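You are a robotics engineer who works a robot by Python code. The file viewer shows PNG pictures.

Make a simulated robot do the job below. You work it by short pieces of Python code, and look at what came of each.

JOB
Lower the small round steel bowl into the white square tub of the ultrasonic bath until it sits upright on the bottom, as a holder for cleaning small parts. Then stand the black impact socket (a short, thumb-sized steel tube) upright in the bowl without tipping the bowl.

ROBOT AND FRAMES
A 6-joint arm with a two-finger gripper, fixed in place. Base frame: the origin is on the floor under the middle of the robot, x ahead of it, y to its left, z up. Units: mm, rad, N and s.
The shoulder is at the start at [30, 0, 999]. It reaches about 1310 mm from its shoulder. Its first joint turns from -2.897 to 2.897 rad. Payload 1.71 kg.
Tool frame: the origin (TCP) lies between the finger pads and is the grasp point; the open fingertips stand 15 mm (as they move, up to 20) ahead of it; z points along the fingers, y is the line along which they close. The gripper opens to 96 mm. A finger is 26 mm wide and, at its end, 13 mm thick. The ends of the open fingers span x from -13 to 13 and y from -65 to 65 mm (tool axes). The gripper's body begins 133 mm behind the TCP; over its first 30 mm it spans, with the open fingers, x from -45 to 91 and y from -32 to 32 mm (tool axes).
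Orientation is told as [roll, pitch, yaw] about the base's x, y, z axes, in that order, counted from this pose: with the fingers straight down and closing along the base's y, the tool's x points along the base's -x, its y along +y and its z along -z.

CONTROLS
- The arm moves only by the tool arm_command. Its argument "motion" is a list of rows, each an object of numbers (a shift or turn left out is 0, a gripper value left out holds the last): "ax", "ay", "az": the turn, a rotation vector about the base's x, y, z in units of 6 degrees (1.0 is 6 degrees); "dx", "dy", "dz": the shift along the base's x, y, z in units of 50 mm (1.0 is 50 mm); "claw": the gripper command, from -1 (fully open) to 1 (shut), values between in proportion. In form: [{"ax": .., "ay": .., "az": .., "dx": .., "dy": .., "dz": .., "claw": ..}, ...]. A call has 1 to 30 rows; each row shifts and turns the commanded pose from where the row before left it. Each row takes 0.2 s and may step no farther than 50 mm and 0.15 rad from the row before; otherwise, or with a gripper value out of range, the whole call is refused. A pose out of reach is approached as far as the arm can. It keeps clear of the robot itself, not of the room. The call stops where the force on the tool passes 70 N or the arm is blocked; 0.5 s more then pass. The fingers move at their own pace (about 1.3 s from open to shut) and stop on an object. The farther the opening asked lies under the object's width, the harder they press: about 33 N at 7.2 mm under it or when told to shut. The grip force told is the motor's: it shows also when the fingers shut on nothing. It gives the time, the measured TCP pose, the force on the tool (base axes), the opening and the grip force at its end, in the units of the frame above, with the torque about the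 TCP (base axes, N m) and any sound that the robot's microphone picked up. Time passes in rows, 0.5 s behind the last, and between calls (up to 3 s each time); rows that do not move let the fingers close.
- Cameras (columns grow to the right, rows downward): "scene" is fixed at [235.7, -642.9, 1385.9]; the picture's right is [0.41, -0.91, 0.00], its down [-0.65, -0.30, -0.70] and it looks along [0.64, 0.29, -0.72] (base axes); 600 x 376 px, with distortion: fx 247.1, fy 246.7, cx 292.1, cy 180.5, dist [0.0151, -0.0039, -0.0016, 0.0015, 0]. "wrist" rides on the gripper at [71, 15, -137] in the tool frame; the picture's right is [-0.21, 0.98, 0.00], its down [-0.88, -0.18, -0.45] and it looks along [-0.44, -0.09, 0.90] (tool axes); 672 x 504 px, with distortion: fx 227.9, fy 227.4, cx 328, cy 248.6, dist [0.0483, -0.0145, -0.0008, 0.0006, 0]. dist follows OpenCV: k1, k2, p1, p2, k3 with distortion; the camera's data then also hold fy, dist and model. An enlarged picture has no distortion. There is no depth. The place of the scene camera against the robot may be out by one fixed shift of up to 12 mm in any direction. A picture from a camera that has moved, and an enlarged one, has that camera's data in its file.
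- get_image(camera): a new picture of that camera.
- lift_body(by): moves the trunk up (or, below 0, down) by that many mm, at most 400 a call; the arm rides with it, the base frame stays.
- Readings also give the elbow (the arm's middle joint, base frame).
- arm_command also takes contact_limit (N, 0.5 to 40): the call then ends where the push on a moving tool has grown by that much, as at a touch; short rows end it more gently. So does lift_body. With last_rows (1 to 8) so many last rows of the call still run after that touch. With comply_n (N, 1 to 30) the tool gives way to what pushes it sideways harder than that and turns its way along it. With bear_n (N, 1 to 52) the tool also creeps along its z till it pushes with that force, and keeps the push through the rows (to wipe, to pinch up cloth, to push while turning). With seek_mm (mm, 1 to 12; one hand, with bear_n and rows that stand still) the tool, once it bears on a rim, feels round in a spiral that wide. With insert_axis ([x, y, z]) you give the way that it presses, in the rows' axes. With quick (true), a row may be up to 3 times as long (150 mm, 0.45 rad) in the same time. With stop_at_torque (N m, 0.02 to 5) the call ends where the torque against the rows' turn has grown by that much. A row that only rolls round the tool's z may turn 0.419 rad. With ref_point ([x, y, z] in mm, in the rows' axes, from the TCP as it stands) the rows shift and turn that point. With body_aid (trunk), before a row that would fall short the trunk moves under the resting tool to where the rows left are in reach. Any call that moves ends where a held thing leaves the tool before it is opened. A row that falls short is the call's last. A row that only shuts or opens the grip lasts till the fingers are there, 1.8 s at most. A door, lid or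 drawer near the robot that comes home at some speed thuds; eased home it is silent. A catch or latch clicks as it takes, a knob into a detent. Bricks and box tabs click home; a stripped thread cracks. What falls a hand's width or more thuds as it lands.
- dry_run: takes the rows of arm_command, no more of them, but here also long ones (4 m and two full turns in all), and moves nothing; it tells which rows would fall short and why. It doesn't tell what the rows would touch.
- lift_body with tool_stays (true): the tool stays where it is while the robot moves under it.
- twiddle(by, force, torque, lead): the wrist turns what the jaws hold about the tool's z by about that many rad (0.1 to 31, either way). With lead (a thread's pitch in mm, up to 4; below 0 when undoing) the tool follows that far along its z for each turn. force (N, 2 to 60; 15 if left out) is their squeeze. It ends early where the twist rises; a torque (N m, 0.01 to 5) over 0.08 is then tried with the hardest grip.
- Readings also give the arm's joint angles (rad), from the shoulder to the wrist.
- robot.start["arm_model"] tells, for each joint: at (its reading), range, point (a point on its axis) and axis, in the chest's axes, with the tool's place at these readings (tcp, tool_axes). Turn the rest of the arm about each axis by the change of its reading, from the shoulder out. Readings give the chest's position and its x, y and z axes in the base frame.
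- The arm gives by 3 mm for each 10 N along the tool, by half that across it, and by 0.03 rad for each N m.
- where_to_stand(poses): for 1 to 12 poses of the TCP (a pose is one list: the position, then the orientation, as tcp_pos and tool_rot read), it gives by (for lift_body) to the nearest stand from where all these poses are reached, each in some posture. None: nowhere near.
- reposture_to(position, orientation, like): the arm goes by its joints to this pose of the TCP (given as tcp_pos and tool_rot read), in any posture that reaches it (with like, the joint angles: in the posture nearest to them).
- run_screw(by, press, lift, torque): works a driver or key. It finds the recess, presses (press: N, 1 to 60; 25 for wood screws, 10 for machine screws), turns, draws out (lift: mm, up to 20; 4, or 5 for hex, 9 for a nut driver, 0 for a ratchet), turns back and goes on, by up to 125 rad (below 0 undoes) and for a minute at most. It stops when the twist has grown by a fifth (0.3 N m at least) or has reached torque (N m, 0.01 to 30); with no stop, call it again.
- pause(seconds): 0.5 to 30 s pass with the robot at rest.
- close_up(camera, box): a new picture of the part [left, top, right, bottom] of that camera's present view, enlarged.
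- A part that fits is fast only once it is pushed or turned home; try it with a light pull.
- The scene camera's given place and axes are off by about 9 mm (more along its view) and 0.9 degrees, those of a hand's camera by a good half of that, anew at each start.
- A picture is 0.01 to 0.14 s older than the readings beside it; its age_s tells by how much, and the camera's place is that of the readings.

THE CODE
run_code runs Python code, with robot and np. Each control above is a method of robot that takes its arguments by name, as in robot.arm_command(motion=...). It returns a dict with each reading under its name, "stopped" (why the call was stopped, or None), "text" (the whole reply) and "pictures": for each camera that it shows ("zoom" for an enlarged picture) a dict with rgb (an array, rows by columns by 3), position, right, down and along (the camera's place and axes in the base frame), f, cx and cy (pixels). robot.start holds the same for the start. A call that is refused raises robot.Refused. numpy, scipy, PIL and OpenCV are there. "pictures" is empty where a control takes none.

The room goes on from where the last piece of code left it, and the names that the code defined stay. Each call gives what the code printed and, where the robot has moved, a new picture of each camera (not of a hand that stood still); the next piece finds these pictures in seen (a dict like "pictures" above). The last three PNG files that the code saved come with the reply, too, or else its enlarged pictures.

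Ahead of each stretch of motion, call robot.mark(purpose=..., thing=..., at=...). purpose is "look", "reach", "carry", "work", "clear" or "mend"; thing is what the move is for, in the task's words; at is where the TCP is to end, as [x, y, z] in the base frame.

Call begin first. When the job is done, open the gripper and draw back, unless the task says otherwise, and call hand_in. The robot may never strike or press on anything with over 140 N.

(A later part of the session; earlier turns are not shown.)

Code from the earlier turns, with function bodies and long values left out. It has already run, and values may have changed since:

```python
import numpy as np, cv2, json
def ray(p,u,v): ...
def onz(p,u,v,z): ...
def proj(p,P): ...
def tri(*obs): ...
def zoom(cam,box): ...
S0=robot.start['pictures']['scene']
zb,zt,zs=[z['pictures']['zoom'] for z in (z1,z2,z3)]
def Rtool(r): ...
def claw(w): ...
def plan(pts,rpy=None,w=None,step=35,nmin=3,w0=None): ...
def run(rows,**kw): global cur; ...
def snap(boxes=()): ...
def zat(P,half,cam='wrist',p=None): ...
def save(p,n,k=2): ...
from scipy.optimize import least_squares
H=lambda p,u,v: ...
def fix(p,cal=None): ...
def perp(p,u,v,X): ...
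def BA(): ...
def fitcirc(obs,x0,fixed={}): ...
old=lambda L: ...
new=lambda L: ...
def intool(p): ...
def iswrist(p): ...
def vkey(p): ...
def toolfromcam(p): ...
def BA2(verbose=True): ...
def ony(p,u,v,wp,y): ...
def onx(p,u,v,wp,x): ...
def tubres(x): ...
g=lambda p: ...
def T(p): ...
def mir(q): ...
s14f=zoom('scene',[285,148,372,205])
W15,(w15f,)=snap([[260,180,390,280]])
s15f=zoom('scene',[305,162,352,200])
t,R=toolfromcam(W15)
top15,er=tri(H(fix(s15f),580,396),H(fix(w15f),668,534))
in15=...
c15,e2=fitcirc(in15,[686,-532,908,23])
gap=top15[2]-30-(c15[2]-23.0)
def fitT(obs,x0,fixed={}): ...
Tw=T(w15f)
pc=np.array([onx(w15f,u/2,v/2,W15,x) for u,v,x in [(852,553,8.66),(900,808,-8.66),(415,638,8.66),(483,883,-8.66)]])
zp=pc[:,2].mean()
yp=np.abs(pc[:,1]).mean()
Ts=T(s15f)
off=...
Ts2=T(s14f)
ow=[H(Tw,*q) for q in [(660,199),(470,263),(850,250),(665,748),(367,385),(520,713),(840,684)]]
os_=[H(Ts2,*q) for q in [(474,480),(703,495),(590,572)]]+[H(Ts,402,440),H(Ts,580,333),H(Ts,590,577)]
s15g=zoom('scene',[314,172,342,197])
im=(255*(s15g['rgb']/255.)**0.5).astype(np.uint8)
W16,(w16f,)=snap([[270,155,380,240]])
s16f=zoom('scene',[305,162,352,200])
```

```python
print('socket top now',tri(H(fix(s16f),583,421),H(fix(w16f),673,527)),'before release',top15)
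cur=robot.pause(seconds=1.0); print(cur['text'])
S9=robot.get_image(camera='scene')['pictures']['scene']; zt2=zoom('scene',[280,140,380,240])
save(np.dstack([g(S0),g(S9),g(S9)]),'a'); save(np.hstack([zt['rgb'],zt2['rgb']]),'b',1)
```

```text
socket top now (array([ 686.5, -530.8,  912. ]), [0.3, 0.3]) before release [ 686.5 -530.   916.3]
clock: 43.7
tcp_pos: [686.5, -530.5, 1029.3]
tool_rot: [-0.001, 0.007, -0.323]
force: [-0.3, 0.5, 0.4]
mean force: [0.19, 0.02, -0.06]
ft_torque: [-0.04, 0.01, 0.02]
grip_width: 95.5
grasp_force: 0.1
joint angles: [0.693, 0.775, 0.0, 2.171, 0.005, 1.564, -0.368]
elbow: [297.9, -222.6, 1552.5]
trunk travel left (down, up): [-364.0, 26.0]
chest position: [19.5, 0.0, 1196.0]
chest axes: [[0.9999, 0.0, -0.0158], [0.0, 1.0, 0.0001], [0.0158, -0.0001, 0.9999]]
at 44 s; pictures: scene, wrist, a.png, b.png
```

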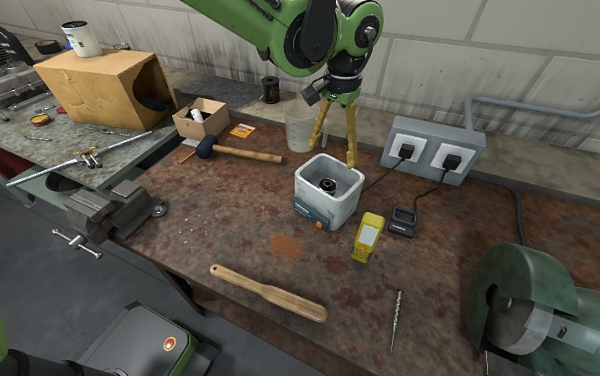

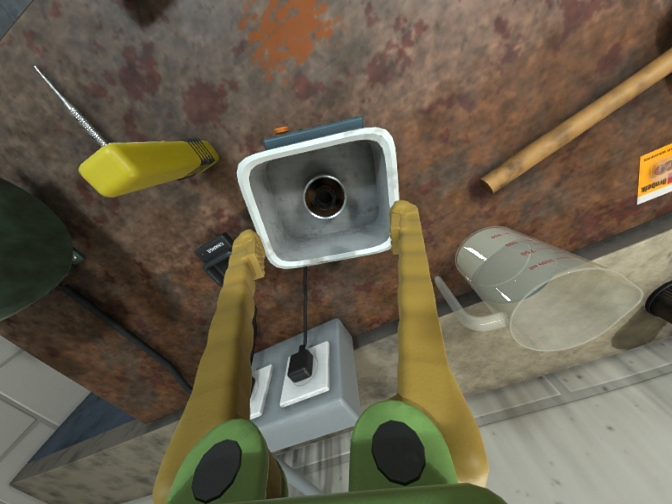

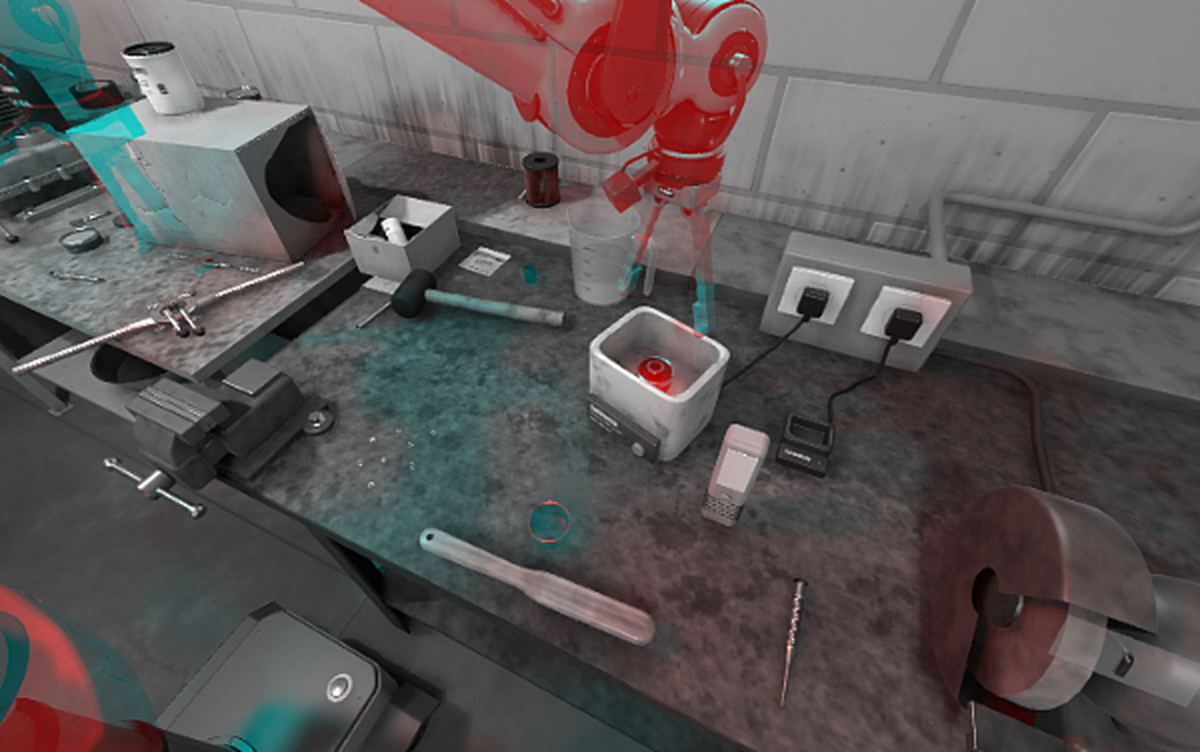

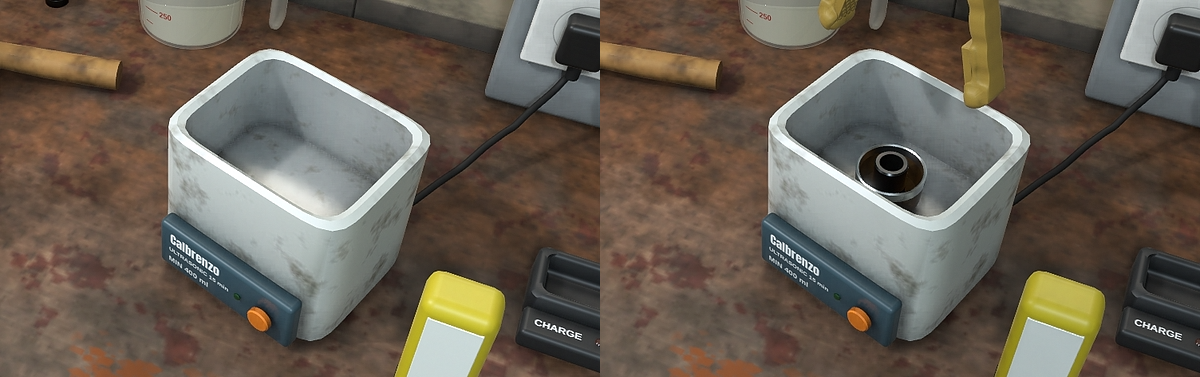

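Request:
hand_in()

```text
Handed in.
```

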